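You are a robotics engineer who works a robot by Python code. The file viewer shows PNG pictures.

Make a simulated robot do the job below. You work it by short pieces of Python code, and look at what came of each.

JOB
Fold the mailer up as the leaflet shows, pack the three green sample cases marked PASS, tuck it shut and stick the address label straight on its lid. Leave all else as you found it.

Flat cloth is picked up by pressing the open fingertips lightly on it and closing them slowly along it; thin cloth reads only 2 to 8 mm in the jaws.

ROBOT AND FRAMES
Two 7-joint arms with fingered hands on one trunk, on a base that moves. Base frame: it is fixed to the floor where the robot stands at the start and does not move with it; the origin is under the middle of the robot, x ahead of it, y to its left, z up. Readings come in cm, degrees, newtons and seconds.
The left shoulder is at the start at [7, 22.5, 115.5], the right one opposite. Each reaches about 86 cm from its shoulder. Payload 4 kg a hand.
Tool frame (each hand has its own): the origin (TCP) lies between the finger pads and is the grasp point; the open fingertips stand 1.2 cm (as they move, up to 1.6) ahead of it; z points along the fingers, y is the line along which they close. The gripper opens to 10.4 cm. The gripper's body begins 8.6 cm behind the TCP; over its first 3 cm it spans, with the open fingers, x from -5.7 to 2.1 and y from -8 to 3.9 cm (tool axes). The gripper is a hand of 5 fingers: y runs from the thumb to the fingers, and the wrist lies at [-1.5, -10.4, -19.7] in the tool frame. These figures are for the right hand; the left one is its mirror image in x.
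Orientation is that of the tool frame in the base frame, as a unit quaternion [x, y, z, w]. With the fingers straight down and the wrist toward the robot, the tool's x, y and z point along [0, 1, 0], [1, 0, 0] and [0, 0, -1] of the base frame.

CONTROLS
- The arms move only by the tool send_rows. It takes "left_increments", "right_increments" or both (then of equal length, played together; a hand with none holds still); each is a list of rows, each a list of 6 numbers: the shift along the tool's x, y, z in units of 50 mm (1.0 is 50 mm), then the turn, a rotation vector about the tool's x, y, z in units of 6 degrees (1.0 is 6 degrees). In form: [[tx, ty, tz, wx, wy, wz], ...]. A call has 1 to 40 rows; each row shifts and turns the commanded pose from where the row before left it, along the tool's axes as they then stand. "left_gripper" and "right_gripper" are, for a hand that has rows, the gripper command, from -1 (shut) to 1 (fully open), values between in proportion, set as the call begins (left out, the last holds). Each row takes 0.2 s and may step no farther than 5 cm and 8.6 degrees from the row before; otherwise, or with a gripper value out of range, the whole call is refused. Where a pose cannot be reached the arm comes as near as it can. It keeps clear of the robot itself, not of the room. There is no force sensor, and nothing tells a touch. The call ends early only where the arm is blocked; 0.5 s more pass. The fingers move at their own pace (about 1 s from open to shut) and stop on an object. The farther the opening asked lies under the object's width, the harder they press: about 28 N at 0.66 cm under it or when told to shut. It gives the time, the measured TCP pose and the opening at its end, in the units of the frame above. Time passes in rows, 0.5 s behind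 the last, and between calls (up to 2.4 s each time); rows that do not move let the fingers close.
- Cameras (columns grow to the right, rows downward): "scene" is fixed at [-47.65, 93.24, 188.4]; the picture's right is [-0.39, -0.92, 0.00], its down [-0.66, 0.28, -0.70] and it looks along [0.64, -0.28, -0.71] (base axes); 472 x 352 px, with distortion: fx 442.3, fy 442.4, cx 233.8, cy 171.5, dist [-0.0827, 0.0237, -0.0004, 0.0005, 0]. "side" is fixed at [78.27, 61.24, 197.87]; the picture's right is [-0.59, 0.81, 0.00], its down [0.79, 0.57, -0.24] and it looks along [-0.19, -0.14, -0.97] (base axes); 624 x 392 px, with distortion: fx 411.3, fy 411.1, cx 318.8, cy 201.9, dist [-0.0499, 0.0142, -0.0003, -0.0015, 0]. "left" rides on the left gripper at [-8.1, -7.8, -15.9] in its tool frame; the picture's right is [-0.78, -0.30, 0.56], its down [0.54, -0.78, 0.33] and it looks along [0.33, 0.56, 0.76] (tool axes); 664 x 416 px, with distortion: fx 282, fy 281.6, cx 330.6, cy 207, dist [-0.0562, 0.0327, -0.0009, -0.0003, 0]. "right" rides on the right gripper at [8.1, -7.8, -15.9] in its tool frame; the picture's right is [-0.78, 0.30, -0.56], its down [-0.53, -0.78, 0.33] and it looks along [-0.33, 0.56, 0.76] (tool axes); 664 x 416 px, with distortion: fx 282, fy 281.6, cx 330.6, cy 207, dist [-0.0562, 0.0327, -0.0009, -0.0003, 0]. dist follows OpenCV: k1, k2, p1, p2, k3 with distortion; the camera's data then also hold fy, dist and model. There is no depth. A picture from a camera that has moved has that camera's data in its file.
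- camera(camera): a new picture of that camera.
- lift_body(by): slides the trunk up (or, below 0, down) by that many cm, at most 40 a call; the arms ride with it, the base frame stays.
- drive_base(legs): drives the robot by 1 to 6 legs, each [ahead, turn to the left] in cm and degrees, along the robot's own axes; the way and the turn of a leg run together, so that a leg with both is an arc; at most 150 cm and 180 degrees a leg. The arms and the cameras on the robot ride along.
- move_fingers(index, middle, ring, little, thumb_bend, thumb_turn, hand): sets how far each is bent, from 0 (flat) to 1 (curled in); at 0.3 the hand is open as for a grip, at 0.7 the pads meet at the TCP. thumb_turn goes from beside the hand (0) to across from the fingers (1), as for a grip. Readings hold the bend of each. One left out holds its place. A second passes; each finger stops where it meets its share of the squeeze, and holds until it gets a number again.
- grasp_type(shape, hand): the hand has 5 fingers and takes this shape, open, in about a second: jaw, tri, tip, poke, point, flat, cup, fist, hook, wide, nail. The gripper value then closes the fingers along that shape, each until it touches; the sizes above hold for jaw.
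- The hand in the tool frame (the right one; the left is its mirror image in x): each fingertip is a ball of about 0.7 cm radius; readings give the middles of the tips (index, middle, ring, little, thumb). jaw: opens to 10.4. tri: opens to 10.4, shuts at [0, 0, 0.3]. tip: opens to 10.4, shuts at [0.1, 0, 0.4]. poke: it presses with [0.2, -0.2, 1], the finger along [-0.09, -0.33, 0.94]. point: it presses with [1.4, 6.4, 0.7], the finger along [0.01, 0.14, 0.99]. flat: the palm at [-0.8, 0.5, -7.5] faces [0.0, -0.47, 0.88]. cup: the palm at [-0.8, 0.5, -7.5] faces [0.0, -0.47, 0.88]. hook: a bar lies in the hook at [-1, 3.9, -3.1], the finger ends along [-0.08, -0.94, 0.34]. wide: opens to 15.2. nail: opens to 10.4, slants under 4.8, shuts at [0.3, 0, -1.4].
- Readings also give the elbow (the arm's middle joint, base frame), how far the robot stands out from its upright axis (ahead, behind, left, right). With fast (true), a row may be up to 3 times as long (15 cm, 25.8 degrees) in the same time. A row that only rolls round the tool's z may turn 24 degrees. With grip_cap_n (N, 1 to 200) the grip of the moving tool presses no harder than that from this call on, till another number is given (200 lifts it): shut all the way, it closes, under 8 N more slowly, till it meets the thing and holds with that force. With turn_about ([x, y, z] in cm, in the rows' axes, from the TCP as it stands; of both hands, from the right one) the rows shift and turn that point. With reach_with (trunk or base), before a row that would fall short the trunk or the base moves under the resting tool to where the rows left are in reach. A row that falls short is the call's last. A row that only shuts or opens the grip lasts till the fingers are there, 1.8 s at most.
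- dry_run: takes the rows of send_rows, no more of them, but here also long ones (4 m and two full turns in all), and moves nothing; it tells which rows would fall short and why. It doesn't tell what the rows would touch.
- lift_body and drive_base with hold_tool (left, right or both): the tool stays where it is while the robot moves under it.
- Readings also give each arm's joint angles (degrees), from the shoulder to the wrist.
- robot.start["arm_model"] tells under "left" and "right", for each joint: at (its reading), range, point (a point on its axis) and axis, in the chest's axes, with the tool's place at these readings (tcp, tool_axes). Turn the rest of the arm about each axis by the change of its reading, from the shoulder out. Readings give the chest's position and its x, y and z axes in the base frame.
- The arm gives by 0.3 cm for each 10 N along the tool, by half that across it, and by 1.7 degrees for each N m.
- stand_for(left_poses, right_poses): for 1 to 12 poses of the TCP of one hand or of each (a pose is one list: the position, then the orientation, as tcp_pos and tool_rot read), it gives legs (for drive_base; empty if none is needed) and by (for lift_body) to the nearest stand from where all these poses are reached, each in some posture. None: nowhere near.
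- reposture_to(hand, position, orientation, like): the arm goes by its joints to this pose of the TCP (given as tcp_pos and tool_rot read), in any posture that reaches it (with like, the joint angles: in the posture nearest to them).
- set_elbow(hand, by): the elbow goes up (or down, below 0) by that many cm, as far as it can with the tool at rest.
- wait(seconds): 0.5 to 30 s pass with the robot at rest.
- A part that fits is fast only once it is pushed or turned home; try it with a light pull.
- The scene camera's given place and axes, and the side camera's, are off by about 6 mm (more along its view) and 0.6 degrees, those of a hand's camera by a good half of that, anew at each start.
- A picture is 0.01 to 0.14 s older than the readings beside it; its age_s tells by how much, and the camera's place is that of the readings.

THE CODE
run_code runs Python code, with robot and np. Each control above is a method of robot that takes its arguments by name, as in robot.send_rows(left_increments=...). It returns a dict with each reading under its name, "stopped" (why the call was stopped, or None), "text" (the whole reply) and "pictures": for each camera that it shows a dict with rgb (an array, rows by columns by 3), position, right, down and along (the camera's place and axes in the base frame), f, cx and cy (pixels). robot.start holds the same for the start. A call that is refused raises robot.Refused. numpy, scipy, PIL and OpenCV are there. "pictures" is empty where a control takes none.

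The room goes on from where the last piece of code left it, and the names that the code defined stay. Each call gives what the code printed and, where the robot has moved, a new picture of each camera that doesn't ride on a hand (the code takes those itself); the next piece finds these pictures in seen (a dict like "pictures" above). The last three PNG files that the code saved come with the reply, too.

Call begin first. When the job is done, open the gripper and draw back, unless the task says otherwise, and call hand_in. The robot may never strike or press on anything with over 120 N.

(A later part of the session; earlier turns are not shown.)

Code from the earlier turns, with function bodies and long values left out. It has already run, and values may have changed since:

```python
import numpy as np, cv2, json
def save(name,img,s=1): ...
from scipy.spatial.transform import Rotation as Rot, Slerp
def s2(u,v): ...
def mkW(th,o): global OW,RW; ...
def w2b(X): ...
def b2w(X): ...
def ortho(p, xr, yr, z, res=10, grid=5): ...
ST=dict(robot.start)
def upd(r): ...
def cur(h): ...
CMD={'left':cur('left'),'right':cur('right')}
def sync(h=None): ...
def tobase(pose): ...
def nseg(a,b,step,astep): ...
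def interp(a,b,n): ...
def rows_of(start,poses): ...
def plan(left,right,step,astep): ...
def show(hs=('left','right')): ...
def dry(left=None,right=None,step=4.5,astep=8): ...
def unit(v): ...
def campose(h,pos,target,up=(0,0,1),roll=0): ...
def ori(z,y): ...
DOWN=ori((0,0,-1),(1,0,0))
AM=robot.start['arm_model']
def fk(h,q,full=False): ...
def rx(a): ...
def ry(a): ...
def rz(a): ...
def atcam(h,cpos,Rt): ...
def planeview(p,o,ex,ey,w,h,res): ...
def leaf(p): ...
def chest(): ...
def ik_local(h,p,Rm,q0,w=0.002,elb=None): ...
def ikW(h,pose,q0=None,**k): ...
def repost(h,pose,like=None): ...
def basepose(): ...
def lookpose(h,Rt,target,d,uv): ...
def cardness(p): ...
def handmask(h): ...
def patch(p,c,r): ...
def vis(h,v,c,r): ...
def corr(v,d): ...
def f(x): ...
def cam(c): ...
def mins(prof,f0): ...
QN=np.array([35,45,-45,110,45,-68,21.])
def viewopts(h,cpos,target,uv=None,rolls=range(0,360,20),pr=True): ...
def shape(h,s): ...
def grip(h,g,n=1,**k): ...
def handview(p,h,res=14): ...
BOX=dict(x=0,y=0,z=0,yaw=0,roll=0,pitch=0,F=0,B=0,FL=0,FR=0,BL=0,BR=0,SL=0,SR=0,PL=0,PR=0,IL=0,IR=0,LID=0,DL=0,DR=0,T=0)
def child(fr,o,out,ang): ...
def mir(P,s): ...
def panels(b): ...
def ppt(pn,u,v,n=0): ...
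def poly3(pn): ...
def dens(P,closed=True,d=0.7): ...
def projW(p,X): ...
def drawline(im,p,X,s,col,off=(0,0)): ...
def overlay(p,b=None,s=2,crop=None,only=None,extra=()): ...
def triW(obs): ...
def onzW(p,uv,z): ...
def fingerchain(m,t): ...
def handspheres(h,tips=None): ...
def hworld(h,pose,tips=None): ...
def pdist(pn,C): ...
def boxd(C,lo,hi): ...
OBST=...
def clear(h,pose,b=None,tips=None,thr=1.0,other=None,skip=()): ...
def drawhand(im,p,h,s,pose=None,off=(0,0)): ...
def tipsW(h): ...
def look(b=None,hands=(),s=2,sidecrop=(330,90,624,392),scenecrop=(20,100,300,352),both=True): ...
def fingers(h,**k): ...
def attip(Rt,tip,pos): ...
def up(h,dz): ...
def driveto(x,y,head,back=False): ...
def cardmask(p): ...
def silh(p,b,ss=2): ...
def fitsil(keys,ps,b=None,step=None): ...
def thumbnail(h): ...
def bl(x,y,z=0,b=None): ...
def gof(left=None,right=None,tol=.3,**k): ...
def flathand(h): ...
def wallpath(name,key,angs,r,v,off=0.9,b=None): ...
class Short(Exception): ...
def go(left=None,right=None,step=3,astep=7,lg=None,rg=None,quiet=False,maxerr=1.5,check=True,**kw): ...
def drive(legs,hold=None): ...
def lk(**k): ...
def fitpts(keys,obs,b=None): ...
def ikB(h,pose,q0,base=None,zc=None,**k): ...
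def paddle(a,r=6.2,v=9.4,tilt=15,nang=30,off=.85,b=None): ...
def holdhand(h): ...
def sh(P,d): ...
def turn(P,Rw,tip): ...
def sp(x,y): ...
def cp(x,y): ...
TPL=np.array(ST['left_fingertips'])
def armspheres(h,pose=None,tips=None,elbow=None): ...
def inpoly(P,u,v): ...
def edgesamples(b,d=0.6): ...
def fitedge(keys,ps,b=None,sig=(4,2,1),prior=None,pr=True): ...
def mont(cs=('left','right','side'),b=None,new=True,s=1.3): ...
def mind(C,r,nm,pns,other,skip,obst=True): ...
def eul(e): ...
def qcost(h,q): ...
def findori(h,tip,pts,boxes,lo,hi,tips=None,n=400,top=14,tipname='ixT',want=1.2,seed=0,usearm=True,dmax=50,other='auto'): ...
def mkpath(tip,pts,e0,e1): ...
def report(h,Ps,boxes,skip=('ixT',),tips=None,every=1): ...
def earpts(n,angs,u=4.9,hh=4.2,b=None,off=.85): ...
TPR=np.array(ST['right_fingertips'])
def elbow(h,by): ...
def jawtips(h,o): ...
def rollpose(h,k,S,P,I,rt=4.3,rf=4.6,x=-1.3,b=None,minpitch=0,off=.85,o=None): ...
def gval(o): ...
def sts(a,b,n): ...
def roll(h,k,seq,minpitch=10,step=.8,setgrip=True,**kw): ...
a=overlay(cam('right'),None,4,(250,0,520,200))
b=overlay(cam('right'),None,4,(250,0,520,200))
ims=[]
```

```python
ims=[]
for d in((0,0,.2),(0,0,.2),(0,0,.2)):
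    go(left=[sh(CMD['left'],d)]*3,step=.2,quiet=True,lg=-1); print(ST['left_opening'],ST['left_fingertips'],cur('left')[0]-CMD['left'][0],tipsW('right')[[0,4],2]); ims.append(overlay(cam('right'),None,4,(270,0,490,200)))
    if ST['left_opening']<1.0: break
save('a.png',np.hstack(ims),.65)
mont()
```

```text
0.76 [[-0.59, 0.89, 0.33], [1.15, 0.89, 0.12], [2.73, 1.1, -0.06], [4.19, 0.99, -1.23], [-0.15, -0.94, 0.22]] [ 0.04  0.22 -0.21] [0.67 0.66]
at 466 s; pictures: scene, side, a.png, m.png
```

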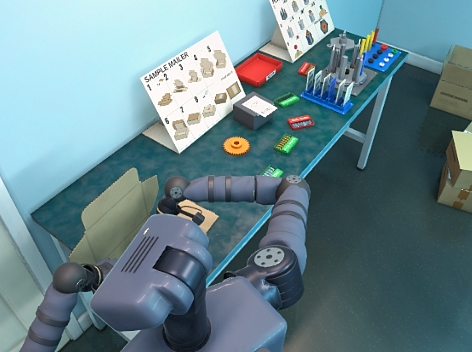

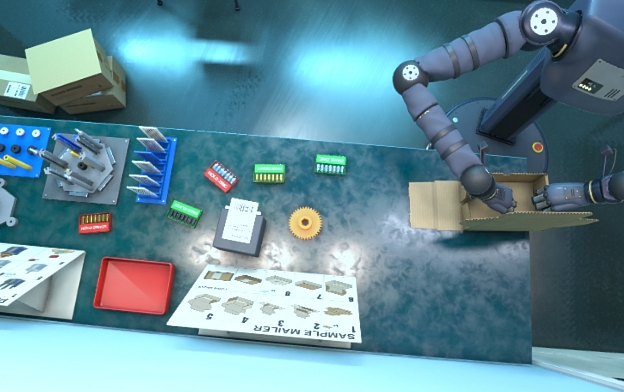

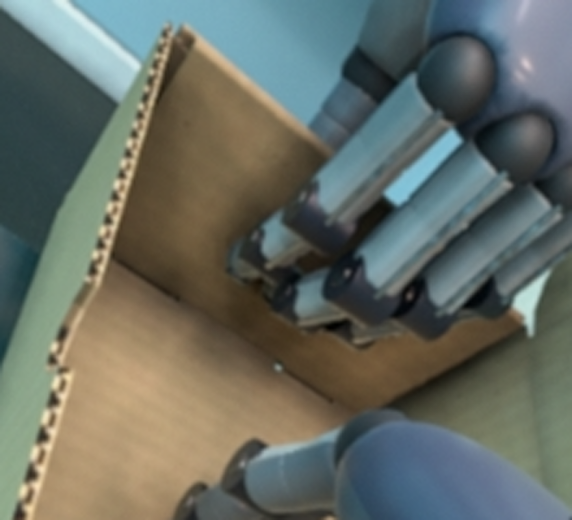

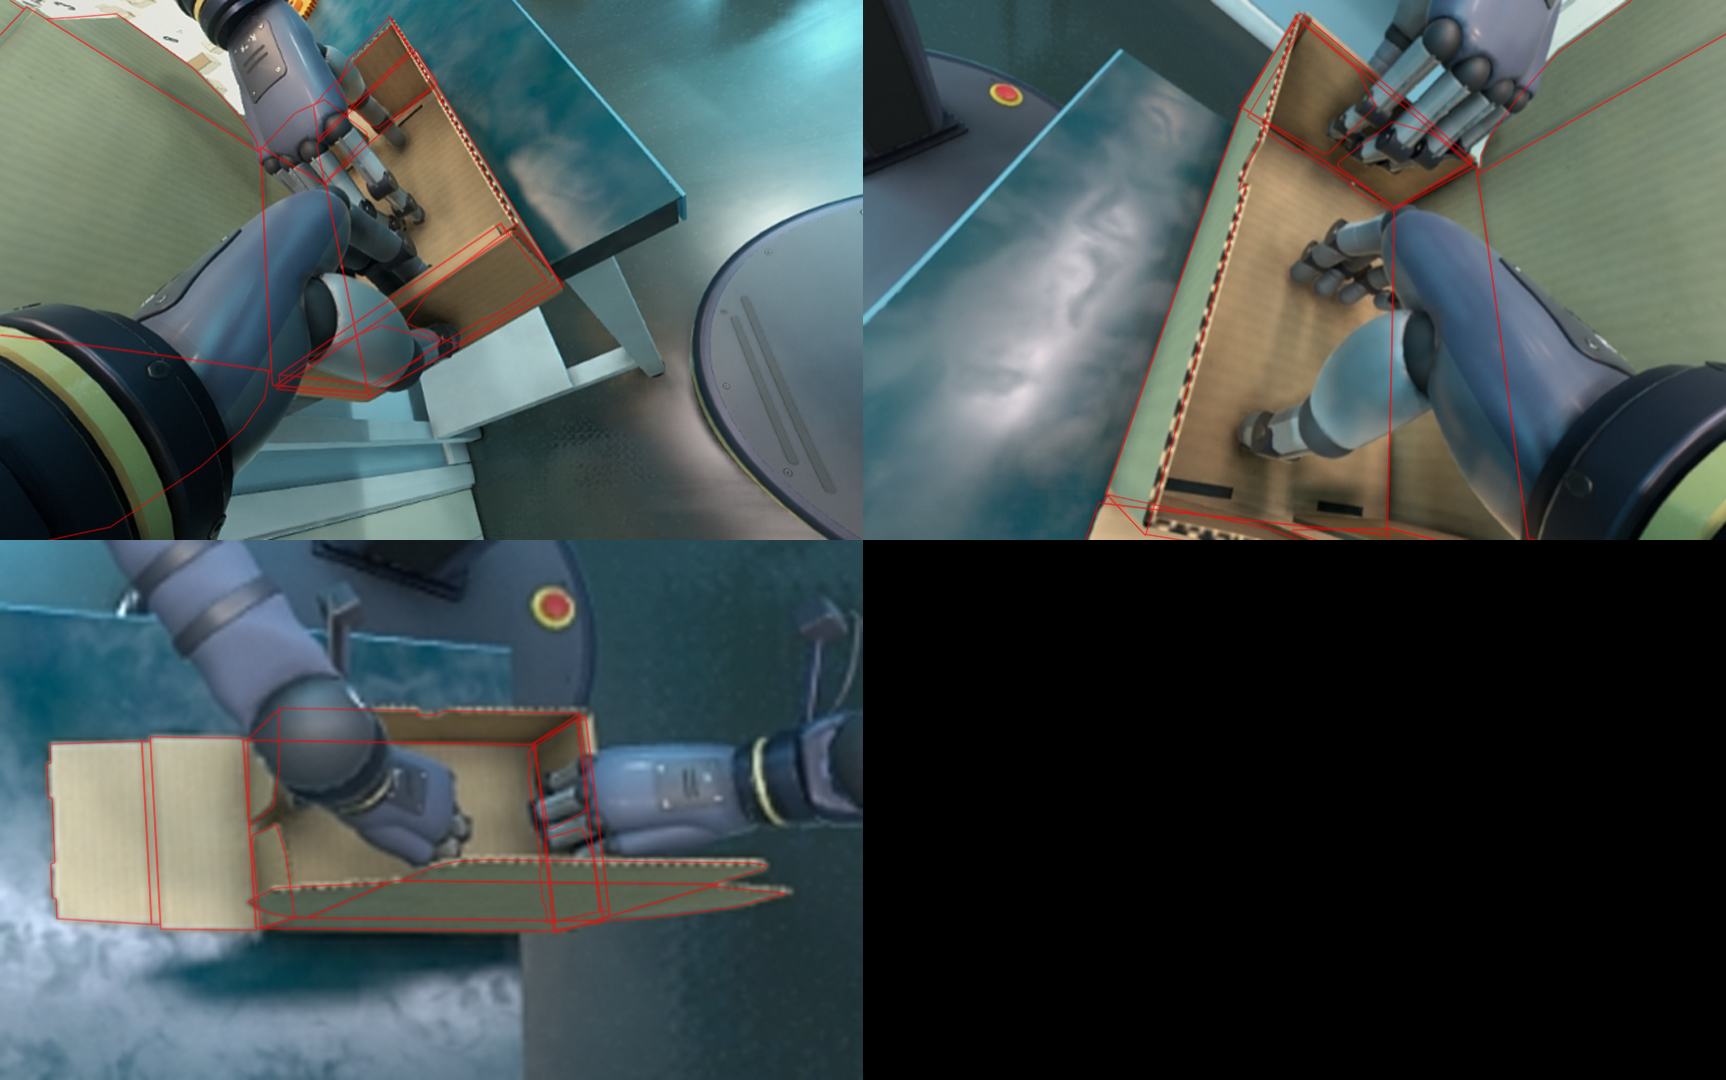

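```python
go(left=sh(CMD['left'],(0,0.1,-.55)),step=.2,lg=-1); print(ST['left_opening'])
go(left=sh(CMD['left'],(0,0,.3)),step=.2,quiet=True)
ims=[]
for o in(1.6,3,4.5):
    grip('left',gval(o),3); print(ST['left_opening'],cur('left')[0]-CMD['left'][0]); ims.append(overlay(cam('right'),None,4,(270,0,490,200)))
save('a.png',np.hstack(ims),.65)
BOX.update(SL=87,PL=90,IL=90); mont()
```

```text
left pos [-5.46 28.22  3.44] err [-0.03  0.1   0.02] aerr 0.2 open 0.76 q [36, 23, -44, 125, 54, -89, -2] elb [-9. 64.  6.]
0.76
1.56 [-0.04  0.04  0.12]
2.96 [-0.05  0.04  0.11]
4.36 [-0.05  0.04  0.11]
at 471 s; pictures: scene, side, a.png, m.png
```

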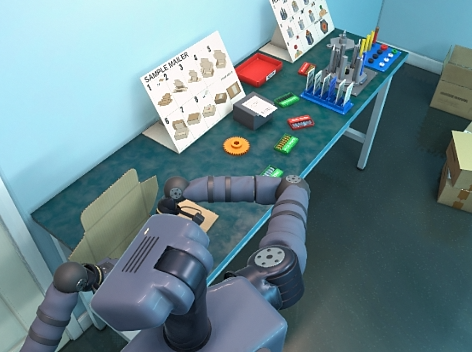

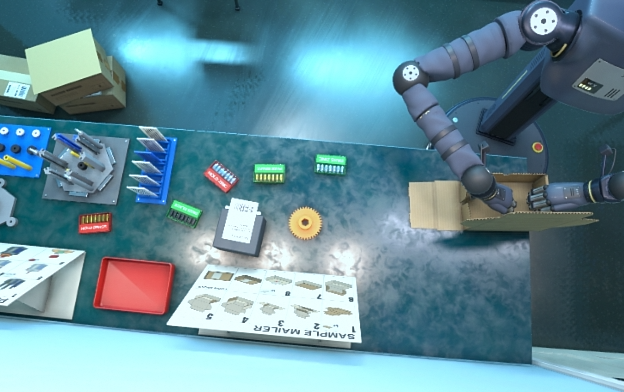

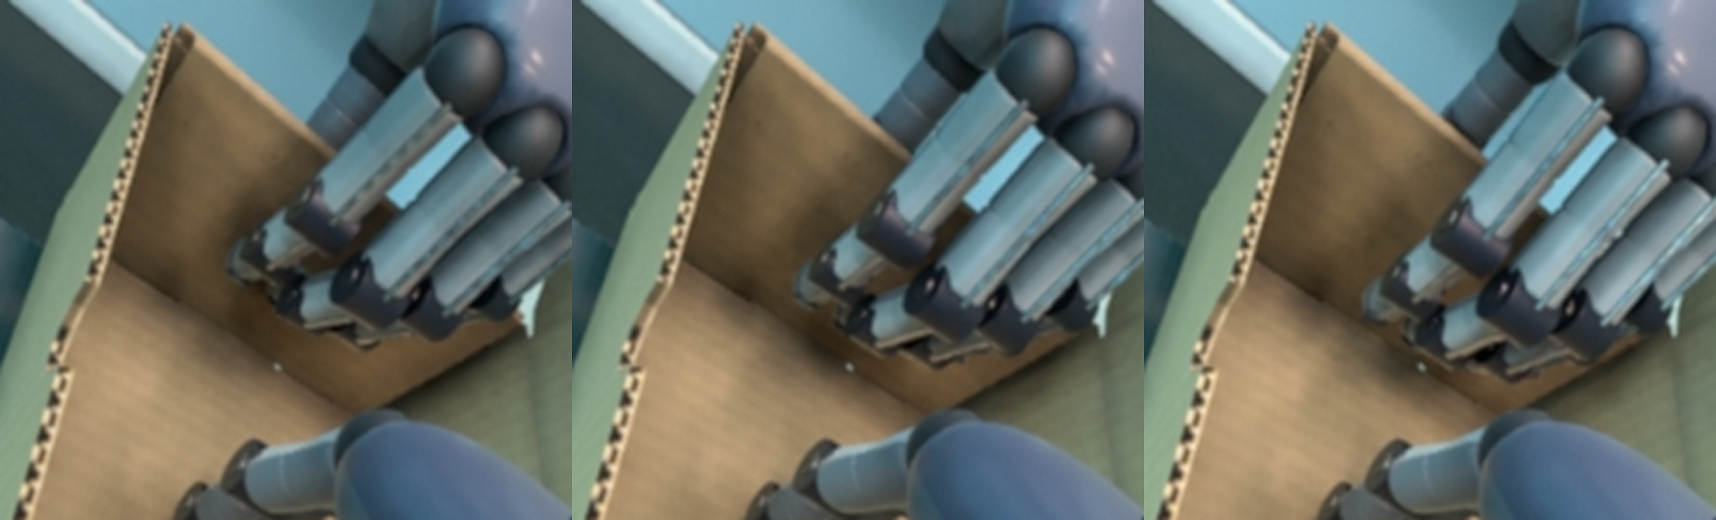

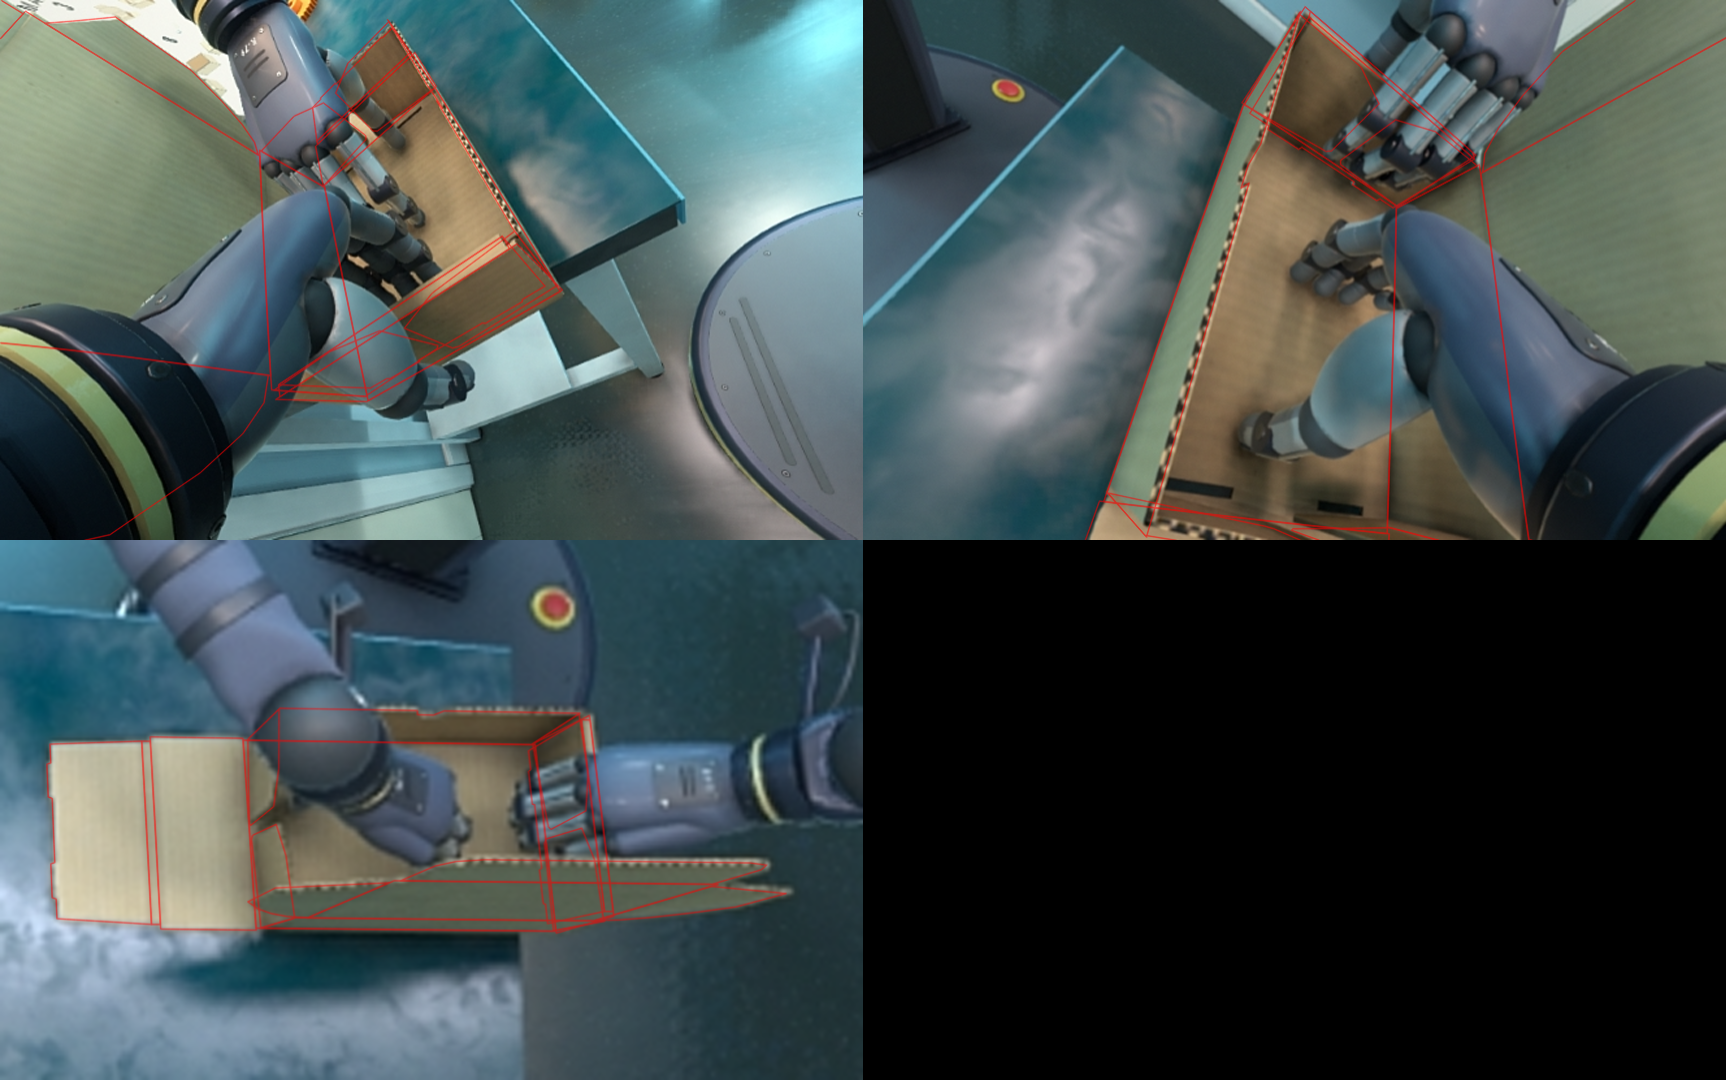

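```python
go(right=[sh(CMD['right'],(0,0,3)),sh(CMD['right'],(0,-1,12)),(np.array([-20,-12,22.]),rz(45)*DOWN)],step=2.5)
BOX.update(fitedge(['x','y','yaw','SL','F','B'],[cam(c) for c in('left','right','side')],sig=(1.5,1)))
G=(bl(-1.2,11.35,3.6),rz(-90+BOX['yaw'])*DOWN)
gof(left=G,step=1); grip('left',-1,5); print(ST['left_opening'],cur('left')[0]-CMD['left'][0])
def carry(G,b0,b1):
    R_=rz(b1['yaw']-b0['yaw']); return (np.array([b1['x'],b1['y'],0])+R_.apply(G[0]-np.array([b0['x'],b0['y'],0])),R_*G[1])
B1=dict(BOX,x=-6,y=6,yaw=0); G1=carry(G,BOX,B1)
go(left=[sh(G,(0,0,.4)),sh(G1,(0,0,.4)),G1],step=.8,astep=2)
BOX.update(B1); ps=[cam(c) for c in('left','right','side')]
BOX.update(fitsil(['x','y','yaw'],[ps[2]])); BOX.update(fitedge(['x','y','yaw','SL','F','B'],ps,sig=(1.5,1))); mont(new=False)
```

```text
right pos [-20.2  -12.07  22.15] err [-0.2  -0.07  0.15] aerr 0.5 open 7.97 q [78, 102, -58, 109, -53, 84, 133] elb [-55. -16.  32.]
{'x': -3.44, 'y': 16.97, 'yaw': 4.62, 'SL': 86.62, 'F': 85.81, 'B': 86.14}
left pos [-5.48 28.25  3.7 ] err [0.07 0.06 0.1 ] aerr 0.5 open 4.36 q [37, 22, -44, 125, 54, -90, -1] elb [-9. 64.  6.]
0.13 [-0.08 -0.06  0.1 ]
left pos [-7.2  17.34  3.67] err [-0.   -0.01  0.07] aerr 0.4 open 0.08 q [46, 7, -56, 110, 50, -86, 1] elb [-6. 54.  8.]
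{'x': -4.05, 'y': 6.74, 'yaw': 11.88} 1051
{'x': -3.88, 'y': 6.63, 'yaw': 10.53, 'SL': 88.5, 'F': 88.81, 'B': 86.7}
at 482 s; pictures: scene, side, m.png
```

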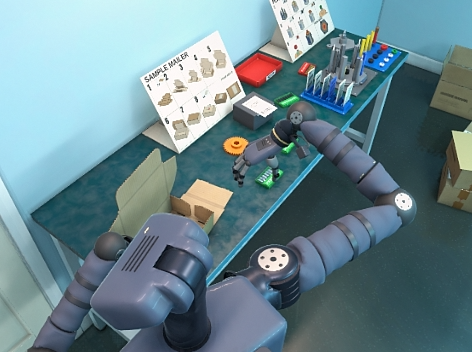

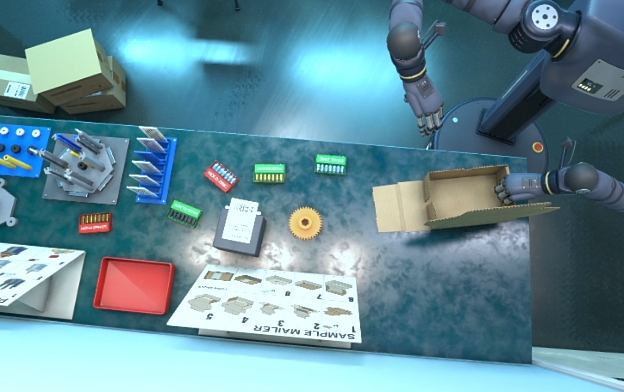

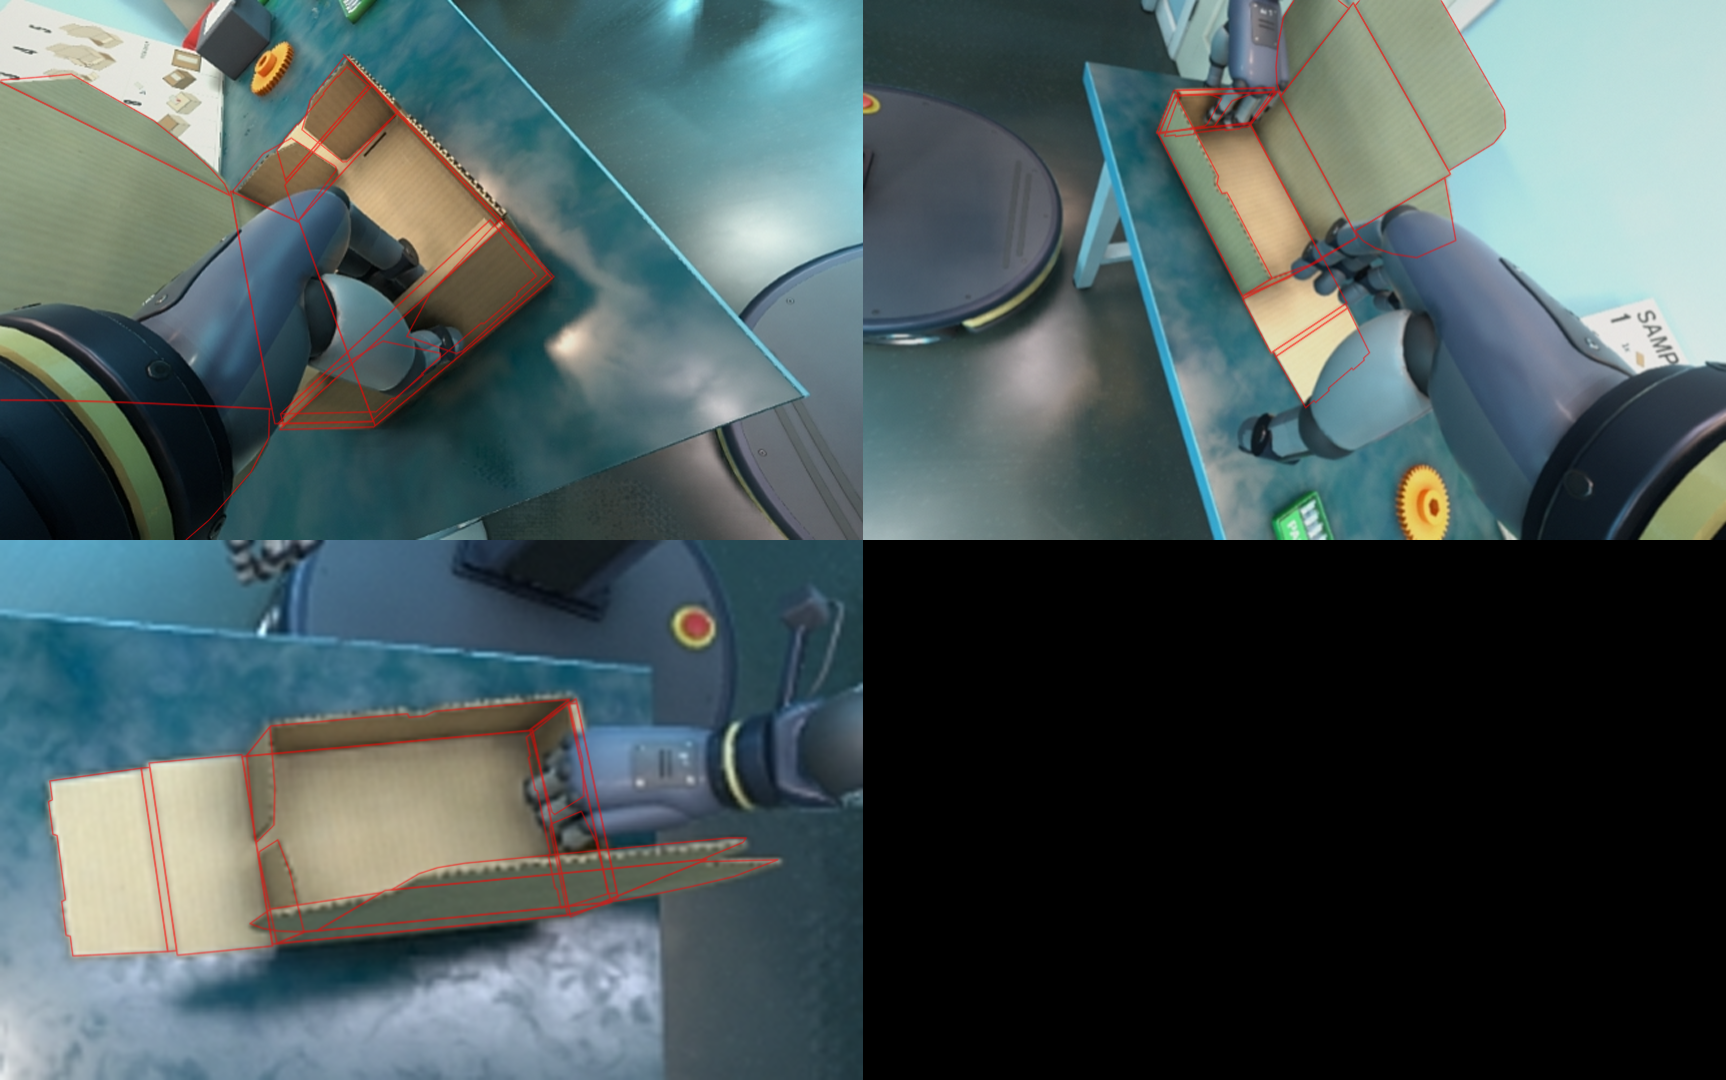

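```python
import inspect
print(BOX); print(basepose())
show()
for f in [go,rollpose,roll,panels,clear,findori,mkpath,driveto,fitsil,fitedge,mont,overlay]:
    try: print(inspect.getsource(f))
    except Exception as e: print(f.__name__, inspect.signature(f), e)
mont(['side','scene','left','right'])
```

```text
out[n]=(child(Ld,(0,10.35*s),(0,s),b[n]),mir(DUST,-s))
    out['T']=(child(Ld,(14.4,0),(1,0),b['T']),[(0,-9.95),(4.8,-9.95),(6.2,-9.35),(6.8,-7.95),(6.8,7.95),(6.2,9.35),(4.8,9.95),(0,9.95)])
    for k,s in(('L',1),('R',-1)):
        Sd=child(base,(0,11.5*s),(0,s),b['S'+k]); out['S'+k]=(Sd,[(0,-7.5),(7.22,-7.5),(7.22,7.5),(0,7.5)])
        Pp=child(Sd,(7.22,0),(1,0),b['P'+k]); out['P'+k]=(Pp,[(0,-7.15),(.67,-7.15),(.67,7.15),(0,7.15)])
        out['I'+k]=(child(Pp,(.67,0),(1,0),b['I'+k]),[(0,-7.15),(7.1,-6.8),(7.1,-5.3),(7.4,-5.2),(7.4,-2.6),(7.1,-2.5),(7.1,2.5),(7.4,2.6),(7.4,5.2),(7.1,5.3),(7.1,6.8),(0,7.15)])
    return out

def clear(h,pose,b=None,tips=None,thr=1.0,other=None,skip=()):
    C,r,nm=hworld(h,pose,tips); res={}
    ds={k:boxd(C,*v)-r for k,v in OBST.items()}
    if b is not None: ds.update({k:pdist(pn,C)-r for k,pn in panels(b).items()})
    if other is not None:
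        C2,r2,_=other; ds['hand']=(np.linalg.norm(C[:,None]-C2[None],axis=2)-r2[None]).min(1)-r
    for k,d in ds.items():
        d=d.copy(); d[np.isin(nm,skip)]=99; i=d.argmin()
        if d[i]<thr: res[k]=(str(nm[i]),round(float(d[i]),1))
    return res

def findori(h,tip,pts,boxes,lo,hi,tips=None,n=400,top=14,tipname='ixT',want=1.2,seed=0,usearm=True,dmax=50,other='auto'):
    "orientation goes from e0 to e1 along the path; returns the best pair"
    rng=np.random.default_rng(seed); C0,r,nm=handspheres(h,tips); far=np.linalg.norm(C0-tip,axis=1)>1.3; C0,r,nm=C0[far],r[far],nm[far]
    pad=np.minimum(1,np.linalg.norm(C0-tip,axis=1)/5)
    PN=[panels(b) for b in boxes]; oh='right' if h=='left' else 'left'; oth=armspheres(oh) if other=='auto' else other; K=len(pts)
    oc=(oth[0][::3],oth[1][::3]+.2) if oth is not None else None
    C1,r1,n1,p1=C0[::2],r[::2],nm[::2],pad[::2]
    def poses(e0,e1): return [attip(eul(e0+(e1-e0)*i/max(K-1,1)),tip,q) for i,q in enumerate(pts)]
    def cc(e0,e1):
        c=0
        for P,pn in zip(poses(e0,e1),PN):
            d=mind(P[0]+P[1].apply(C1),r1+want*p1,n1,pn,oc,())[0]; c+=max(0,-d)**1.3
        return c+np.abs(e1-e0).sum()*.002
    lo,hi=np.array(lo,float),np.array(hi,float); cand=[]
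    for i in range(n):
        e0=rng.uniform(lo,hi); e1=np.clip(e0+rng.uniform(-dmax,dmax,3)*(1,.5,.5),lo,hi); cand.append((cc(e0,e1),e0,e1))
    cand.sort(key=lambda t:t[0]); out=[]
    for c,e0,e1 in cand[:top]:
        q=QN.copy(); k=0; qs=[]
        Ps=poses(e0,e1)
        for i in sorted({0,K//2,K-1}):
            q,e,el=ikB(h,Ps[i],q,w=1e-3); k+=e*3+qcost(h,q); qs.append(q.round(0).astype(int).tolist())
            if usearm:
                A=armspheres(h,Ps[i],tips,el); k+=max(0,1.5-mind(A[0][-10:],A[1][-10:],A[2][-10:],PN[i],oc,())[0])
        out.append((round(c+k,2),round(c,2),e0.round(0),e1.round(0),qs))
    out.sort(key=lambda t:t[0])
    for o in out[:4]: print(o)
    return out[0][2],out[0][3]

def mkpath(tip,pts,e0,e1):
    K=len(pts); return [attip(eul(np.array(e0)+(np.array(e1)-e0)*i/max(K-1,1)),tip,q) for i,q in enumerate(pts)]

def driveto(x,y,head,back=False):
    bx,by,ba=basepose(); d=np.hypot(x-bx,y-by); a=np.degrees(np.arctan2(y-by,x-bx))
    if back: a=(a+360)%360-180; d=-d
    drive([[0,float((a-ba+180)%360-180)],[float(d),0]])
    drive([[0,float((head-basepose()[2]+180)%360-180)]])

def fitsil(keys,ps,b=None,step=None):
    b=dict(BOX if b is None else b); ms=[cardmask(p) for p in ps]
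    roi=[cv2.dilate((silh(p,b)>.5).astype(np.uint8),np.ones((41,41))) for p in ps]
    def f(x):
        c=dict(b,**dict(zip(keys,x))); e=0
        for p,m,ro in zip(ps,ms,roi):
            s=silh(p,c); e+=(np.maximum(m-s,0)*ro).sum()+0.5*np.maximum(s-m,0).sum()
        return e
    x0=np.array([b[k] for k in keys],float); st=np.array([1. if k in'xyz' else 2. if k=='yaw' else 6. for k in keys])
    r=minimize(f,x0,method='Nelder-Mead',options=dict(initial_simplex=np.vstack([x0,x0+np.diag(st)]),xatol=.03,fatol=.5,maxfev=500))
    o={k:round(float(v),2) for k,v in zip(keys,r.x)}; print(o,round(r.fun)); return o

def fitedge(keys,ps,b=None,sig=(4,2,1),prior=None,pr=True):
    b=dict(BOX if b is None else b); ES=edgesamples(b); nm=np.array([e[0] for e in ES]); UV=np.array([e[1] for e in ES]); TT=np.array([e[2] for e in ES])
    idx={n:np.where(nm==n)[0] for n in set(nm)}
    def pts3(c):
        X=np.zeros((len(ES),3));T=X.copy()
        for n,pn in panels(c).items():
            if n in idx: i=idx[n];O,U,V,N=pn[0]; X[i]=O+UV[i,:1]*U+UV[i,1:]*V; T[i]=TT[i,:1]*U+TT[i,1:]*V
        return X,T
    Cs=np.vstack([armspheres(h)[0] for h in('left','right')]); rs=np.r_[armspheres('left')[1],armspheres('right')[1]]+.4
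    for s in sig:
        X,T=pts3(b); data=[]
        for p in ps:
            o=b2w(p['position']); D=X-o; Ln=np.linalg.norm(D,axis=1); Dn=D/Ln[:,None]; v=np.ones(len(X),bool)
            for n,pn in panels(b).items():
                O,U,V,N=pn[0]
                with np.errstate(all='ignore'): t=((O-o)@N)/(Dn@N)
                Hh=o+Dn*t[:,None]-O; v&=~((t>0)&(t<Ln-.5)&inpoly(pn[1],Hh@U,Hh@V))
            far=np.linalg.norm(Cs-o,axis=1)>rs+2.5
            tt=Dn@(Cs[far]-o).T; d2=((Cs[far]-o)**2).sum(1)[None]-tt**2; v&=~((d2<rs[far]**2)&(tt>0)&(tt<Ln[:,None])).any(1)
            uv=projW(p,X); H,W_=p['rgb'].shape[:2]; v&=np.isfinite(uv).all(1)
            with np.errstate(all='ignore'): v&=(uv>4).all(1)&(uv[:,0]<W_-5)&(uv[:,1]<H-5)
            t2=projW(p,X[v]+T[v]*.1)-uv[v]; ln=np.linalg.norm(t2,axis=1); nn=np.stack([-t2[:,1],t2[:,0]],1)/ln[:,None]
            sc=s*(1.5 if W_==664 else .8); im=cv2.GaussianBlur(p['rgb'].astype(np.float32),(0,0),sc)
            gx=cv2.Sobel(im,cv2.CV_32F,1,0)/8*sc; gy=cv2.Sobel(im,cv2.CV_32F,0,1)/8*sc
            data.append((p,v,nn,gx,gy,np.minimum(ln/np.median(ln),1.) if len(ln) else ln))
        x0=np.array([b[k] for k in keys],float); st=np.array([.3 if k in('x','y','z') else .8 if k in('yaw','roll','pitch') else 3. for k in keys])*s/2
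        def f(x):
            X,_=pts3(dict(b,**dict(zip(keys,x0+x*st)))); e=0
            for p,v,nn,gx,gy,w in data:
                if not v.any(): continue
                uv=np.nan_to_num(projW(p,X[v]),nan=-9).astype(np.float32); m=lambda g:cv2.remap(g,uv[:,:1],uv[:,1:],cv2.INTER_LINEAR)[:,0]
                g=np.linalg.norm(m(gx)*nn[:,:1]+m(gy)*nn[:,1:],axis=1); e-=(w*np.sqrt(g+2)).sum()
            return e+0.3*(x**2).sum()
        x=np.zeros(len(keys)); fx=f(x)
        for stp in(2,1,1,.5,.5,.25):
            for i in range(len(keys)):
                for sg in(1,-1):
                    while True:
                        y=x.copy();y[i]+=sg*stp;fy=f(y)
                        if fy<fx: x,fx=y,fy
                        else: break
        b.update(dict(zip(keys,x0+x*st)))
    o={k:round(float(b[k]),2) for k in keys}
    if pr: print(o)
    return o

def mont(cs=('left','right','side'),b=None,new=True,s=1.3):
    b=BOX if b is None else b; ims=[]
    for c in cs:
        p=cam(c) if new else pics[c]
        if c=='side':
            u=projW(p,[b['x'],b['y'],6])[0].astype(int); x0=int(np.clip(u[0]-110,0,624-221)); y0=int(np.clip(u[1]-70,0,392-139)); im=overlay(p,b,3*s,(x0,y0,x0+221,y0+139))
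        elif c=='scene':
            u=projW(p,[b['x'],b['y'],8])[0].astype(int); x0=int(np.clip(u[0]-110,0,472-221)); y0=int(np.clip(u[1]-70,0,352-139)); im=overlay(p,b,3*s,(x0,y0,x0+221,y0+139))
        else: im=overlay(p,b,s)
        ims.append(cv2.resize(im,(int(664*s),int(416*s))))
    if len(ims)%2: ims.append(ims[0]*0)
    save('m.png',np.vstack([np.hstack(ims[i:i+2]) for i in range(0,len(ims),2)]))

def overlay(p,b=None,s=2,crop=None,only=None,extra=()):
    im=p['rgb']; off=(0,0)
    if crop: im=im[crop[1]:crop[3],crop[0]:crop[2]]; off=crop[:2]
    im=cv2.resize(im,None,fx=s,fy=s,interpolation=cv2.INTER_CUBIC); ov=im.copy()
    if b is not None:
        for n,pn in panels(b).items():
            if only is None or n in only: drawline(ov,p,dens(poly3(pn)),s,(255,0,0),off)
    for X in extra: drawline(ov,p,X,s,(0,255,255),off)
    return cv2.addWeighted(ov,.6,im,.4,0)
at 482 s; pictures: m.png
```

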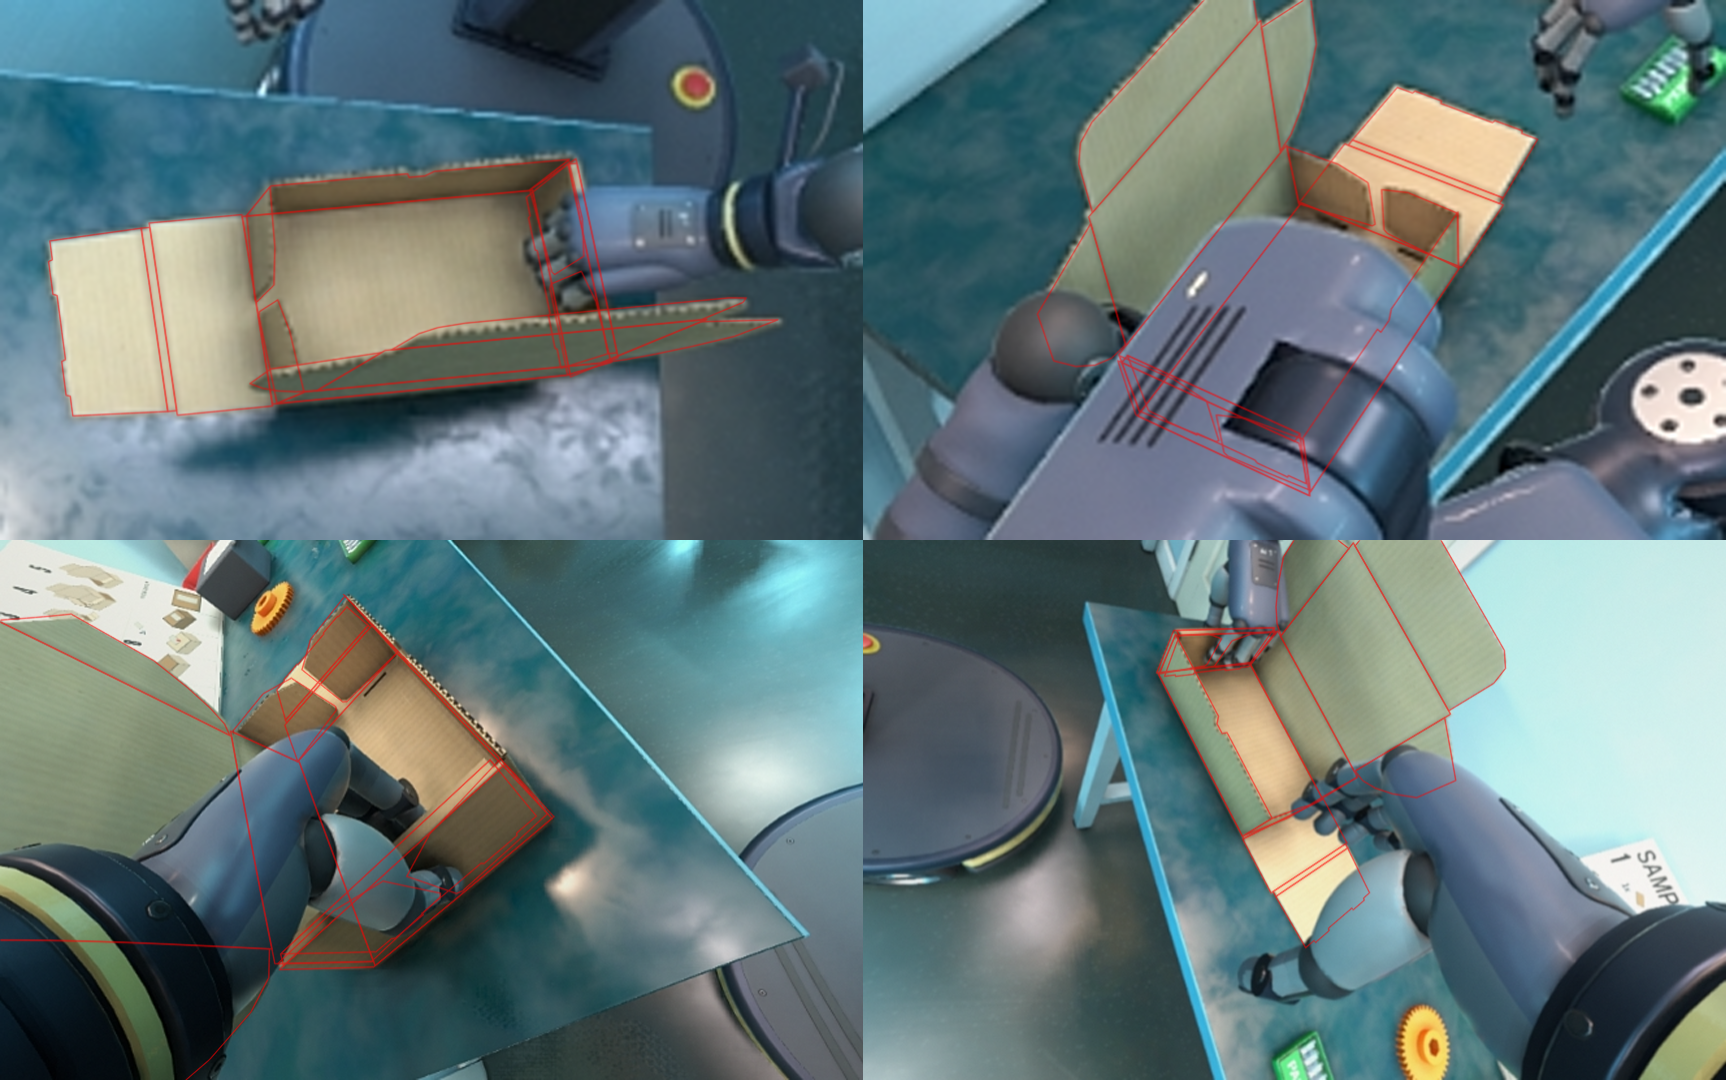

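```python
print(BOX); print(basepose())
```

```text
{'x': -3.88, 'y': 6.63, 'z': 0, 'yaw': 10.53, 'roll': 0, 'pitch': 0, 'F': 88.81, 'B': 86.7, 'FL': 87.12, 'FR': 86.19, 'BL': 91.63, 'BR': 86.43, 'SL': 88.5, 'SR': 0, 'PL': 90, 'PR': 0, 'IL': 90, 'IR': 0, 'LID': 3, 'DL': 0, 'DR': 0, 'T': 0}
(np.float64(-43.00920662417235), np.float64(37.872757597855326), np.float64(-14.650000000000002))
at 482 s; pictures: none, as the robot has not moved
```

```python
def loc(X,b=None):
    b=BOX if b is None else b; return rz(-b['yaw']).apply(np.array(X)-[b['x'],b['y'],0])
print(loc(tipsW('left')).round(2), ST['left_bend'], ST['left_opening'])
print(TPR, TPL)
print(ST['right_joint angles'],ST['chest position'])
print(OBST)
```

```text
[[-2.07 10.55  3.17]
 [-0.27 10.45  3.38]
 [ 1.32 10.33  3.57]
 [ 2.82 10.07  4.97]
 [-1.25 12.4   3.42]] [0.69, 0.71, 0.71, 0.72, 0.65, 1.0] 0.08
[[ 1.34  5.93  0.28]
 [-0.82 -0.65 -5.79]
 [-2.54 -1.02 -6.32]
 [-3.7  -1.02 -6.74]
 [ 1.77  3.1  -2.74]] [[-1.47  6.24 -0.01]
 [ 1.04 -0.71 -5.67]
 [ 2.48 -1.   -6.31]
 [ 3.73 -1.04 -6.64]
 [-1.77  3.06 -2.63]]
[77.9, 102.0, -58.0, 109.2, -53.2, 83.8, 132.7] [-20.35, 86.54, 110.26]
{'table': ((-18.9, -250, -4.5), (41, 25.9, -0.2)), 'leg': ((-17.5, 18, -80), (-11, 24.5, -4)), 'wall': ((41, -250, -80), (60, 200, 200)), 'leaflet': ((21, -68, 0), (41, -24, 26)), 'zinc': ((-14.5, -38.5, 0), (-8.3, -28.8, 2)), 'gear': ((1.5, -45.5, 0), (11.5, -35, 2))}
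at 482 s; pictures: none, as the robot has not moved
```

```python
def tiltL(b,a):
    "box b rolled about its left bottom edge so that the right side rises by a degrees"
    ex=rz(b['yaw']).apply([1,0,0]); Rw=Rot.from_rotvec(-ex*np.radians(a)); piv=bl(0,11.6,-.15,b)
    c=piv+Rw.apply(np.array([b['x'],b['y'],0])-piv)
    return dict(b,x=c[0],y=c[1],z=c[2],roll=-a),Rw,piv
B0=dict(BOX)
bt,Rw,piv=tiltL(B0,13)
print(ppt(panels(bt)['IR'],4.6,0,0), loc(ppt(panels(bt)['IR'],4.6,5,0)))
# rollposes from several stands
for base in [basepose(),(-55,3,0),(-52,-8,10),(-50,-15,10),(-52,-5,0),(-48,-20,20)]:
    q=QN.copy(); o=[]
    for s in [(60,14,13),(89,16,14),(89,48,42),(89,79,67),(89.5,90,90)]:
        P=rollpose('right','R',*s,minpitch=30)[0]; q,e,el=ikB('right',P,q,base,110,w=1e-3); o.append((round(e,2),q.round().astype(int).tolist()))
    ql,e,el=ikB('left',(bl(-1.2,4,1),rz(-80+10)*DOWN),QN,base,110,w=1e-3)
    print(np.round(base),o[1],o[2],o[4],'L',round(e,2),ql.round())
print(AM['right']['range'])
for s in [(45,10,10),(60,14,13),(89,16,14),(89,30,28),(89,48,42),(89,79,67),(89.5,90,90)]:
    P,oo,b,pt=rollpose('right','R',*s,minpitch=30); print(s,loc(P[0]).round(1),round(oo,1),round(pt),clear('right',P,b,jawtips('right',min(oo,10.4)),thr=1))
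```

```text
[  0.33 -16.03   8.  ] [  5.   -23.04   8.  ]
[-43.  38. -15.] (np.float64(4.3), [59, 49, -66, 47, 164, -115, -103]) (np.float64(0.0), [64, 47, -70, 46, 151, -114, -107]) (np.float64(0.0), [74, 58, -76, 85, 112, -89, -90]) L 0.0 [ 49.  -1. -66. 100.  34. -81.  24.]
[-55   3   0] (np.float64(0.0), [35, 11, -1, 68, 110, -102, -75]) (np.float64(0.0), [35, 12, -8, 76, 98, -98, -71]) (np.float64(0.0), [48, 15, -31, 88, 67, -105, -54]) L 0.0 [ 46.  35. -48. 107.  69. -75. -17.]
[-52  -8  10] (np.float64(0.0), [21, 11, 0, 89, 107, -88, -70]) (np.float64(0.0), [24, 12, -8, 94, 94, -86, -63]) (np.float64(0.0), [43, 15, -32, 99, 63, -103, -38]) L 0.0 [ 44.  37. -44. 105.  77. -78. -31.]
[-50 -15  10] (np.float64(0.0), [21, 6, -8, 92, 103, -80, -69]) (np.float64(0.0), [25, 8, -16, 95, 89, -78, -60]) (np.float64(0.0), [46, 7, -39, 95, 59, -100, -33]) L 0.0 [ 39.  45. -37. 106.  83. -80. -39.]
[-52  -5   0] (np.float64(0.0), [29, 6, -7, 79, 107, -92, -72]) (np.float64(0.0), [31, 7, -15, 85, 95, -89, -66]) (np.float64(0.0), [48, 8, -38, 91, 64, -102, -44]) L 0.0 [ 38.  48. -40. 114.  77. -73. -23.]
[-48 -20  20] (np.float64(0.0), [13, 8, -4, 102, 100, -73, -67]) (np.float64(0.0), [18, 10, -12, 105, 84, -73, -55]) (np.float64(0.0), [41, 10, -35, 103, 54, -101, -26]) L 0.0 [ 44.  37. -39.  97.  84. -86. -48.]
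[[-66.0, 170.0], [-23.0, 147.0], [-147.0, 147.0], [2.0, 144.0], [-164.0, 164.0], [-115.0, 115.0], [-172.0, 172.0]]
(45, 10, 10) [ -1.3 -22.4   5.4] 8.3 30 {'table': ('thT', 0.5), 'gear': ('wrist', -0.5), 'IR': ('miT', 0.1)}
(60, 14, 13) [ -1.3 -19.1   7.4] 8.3 30 {'IR': ('miT', 0.1)}
(89, 16, 14) [ -1.3 -12.7   8.3] 8.3 30 {'IR': ('miT', 0.1)}
(89, 30, 28) [ -1.3 -10.5   7.2] 7.8 30 {'FR': ('thT', 0.3), 'SR': ('thT', 0.3), 'IR': ('miT', 0.1)}
(89, 48, 42) [-1.3 -9.7  6. ] 6.7 46 {'FR': ('thT', 0.2), 'SR': ('thT', 0.2), 'IR': ('miT', 0.1)}
(89, 79, 67) [ -1.3 -10.1   3.8] 3.5 76 {'FR': ('thT', 0.1), 'SR': ('thT', 0.2), 'IR': ('ixT', 0.1)}
(89.5, 90, 90) [ -1.3 -11.2   3.1] 1.0 97 {'FR': ('thT', 0.1), 'BR': ('riT', 1.0), 'SR': ('thT', 0.1), 'IR': ('ixT', 0.1)}
at 482 s; pictures: none, as the robot has not moved
```

```python
tipR=TPR[0]
pts=[bl(-11,-20,4.5),bl(-4.8,-20,4.5)]; boxes=[bt,bt]
def arc(a,r,x=-4.8,b=B0): 
    a=np.radians(a); return bl(x,-11.5-r*np.cos(a)-.8*np.sin(a),r*np.sin(a)-.8*np.cos(a),b)
for a,r in[(36,9.7),(55,9),(75,8),(90,7)]:
    pts.append(arc(a,r)); boxes.append(dict(B0,SR=a))
LH=(bl(-1.2,4,1.05),rz(-80+B0['yaw'])*DOWN); oth=armspheres('left',LH,jawtips('left',4))
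print(clear('left',LH,B0,jawtips('left',4),thr=2))
e0,e1=findori('right',tipR,pts,boxes,(-100,-80,-75),(120,20,75),tips=TPR,n=900,top=30,want=.8,dmax=30,other=oth)
```

```text
{'table': ('miT', 0.1), 'base': ('miT', -0.1), 'IL': ('th', 1.8)}
(np.float64(2.01), np.float64(1.11), array([ 89., -34., -56.]), array([110., -25., -67.]), [[25, 78, -56, 60, 7, 86, 15], [39, 70, -56, 58, -6, 87, 18], [37, 72, -56, 68, -7, 85, 12]])
(np.float64(2.27), np.float64(1.05), array([-13.,  19.,  64.]), array([-34.,  20.,  69.]), [[-3, 42, 40, 88, 95, -103, 18], [-2, 33, 39, 105, 87, -92, 38], [-10, 22, 42, 122, 80, -87, 49]])
(np.float64(2.6), np.float64(1.24), array([-8.,  6., 63.]), array([-6., -6., 59.]), [[-2, 40, 41, 83, 99, -102, 1], [4, 36, 35, 89, 97, -96, 1], [-2, 30, 37, 100, 96, -93, 1]])
(np.float64(2.67), np.float64(1.34), array([-73.,  12.,  70.]), array([-51.,  16.,  72.]), [[-21, 1, 45, 134, 51, -59, 57], [-14, 10, 39, 132, 56, -68, 60], [-18, 11, 39, 135, 63, -71, 57]])
at 482 s; pictures: none, as the robot has not moved
```

```python
grip('left',gval(4.0),4)
go(left=up('left',9),step=1.5,quiet=True)
go(left=[up('left',8),(np.array([-16,22,26.]),rz(-70)*DOWN)],right=[up('right',2),(np.array([-24,-6,26.]),CMD['right'][1])])
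r=upd(robot.lift_body(by=12)); sync(); show()
print(ST['stands out'] if 'stands out' in ST else [k for k in ST])
BOX.update(fitsil(['x','y','yaw'],[cam('side')]))
```

```text
left pos [-15.98  21.96  26.33] err [ 0.02 -0.04  0.33] aerr 0.5 open 3.91 q [97, 10, -61, 125, 81, -92, 60] elb [ 2. 53. 35.]
right pos [-24.12  -6.11  26.07] err [-0.12 -0.11  0.07] aerr 0.6 open 7.97 q [85, 107, -53, 121, -48, 87, 144] elb [-58. -14.  32.]
left pos [-15.89  22.01  38.2 ] err [0. 0. 0.] aerr 0.0 open 3.91 q [98, 10, -61, 125, 82, -92, 60] elb [ 1. 54. 47.]
right pos [-24.1   -6.11  37.95] err [0. 0. 0.] aerr 0.0 open 7.97 q [84, 106, -52, 120, -48, 87, 144] elb [-58. -14.  43.]
[46.8, 27.0, 34.0, 61.3]
{'x': -4.22, 'y': 6.73, 'yaw': 11.63} 769
at 491 s; pictures: scene, side
```

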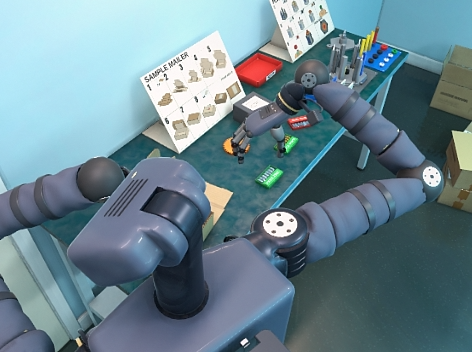

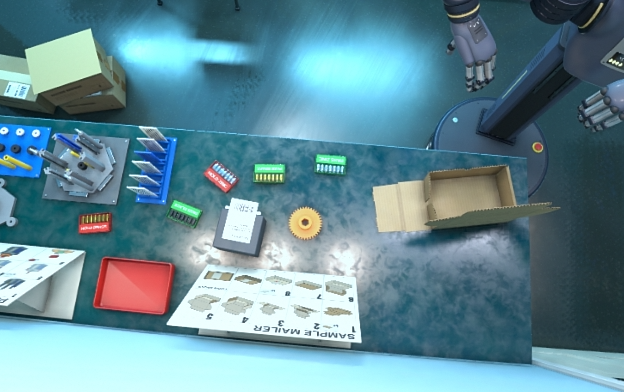

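```python
driveto(-59,-17,14)
drive([[9,0]])
show()
```

```text
stopped None base W [ -59.7  -17.4 -106. ]
stopped None base W [-59.6 -17.5  14.5]
stopped None base W [-50.6 -15.3  14.8]
left pos [-18.7  -15.88  38.15] err [0. 0. 0.] aerr 0.0 open 3.91 q [98, 10, -61, 125, 82, -92, 60] elb [-19.  20.  47.]
right pos [-11.97 -44.23  37.93] err [0. 0. 0.] aerr 0.0 open 7.97 q [84, 107, -52, 120, -48, 87, 144] elb [-38. -68.  43.]
at 505 s; pictures: scene, side
```

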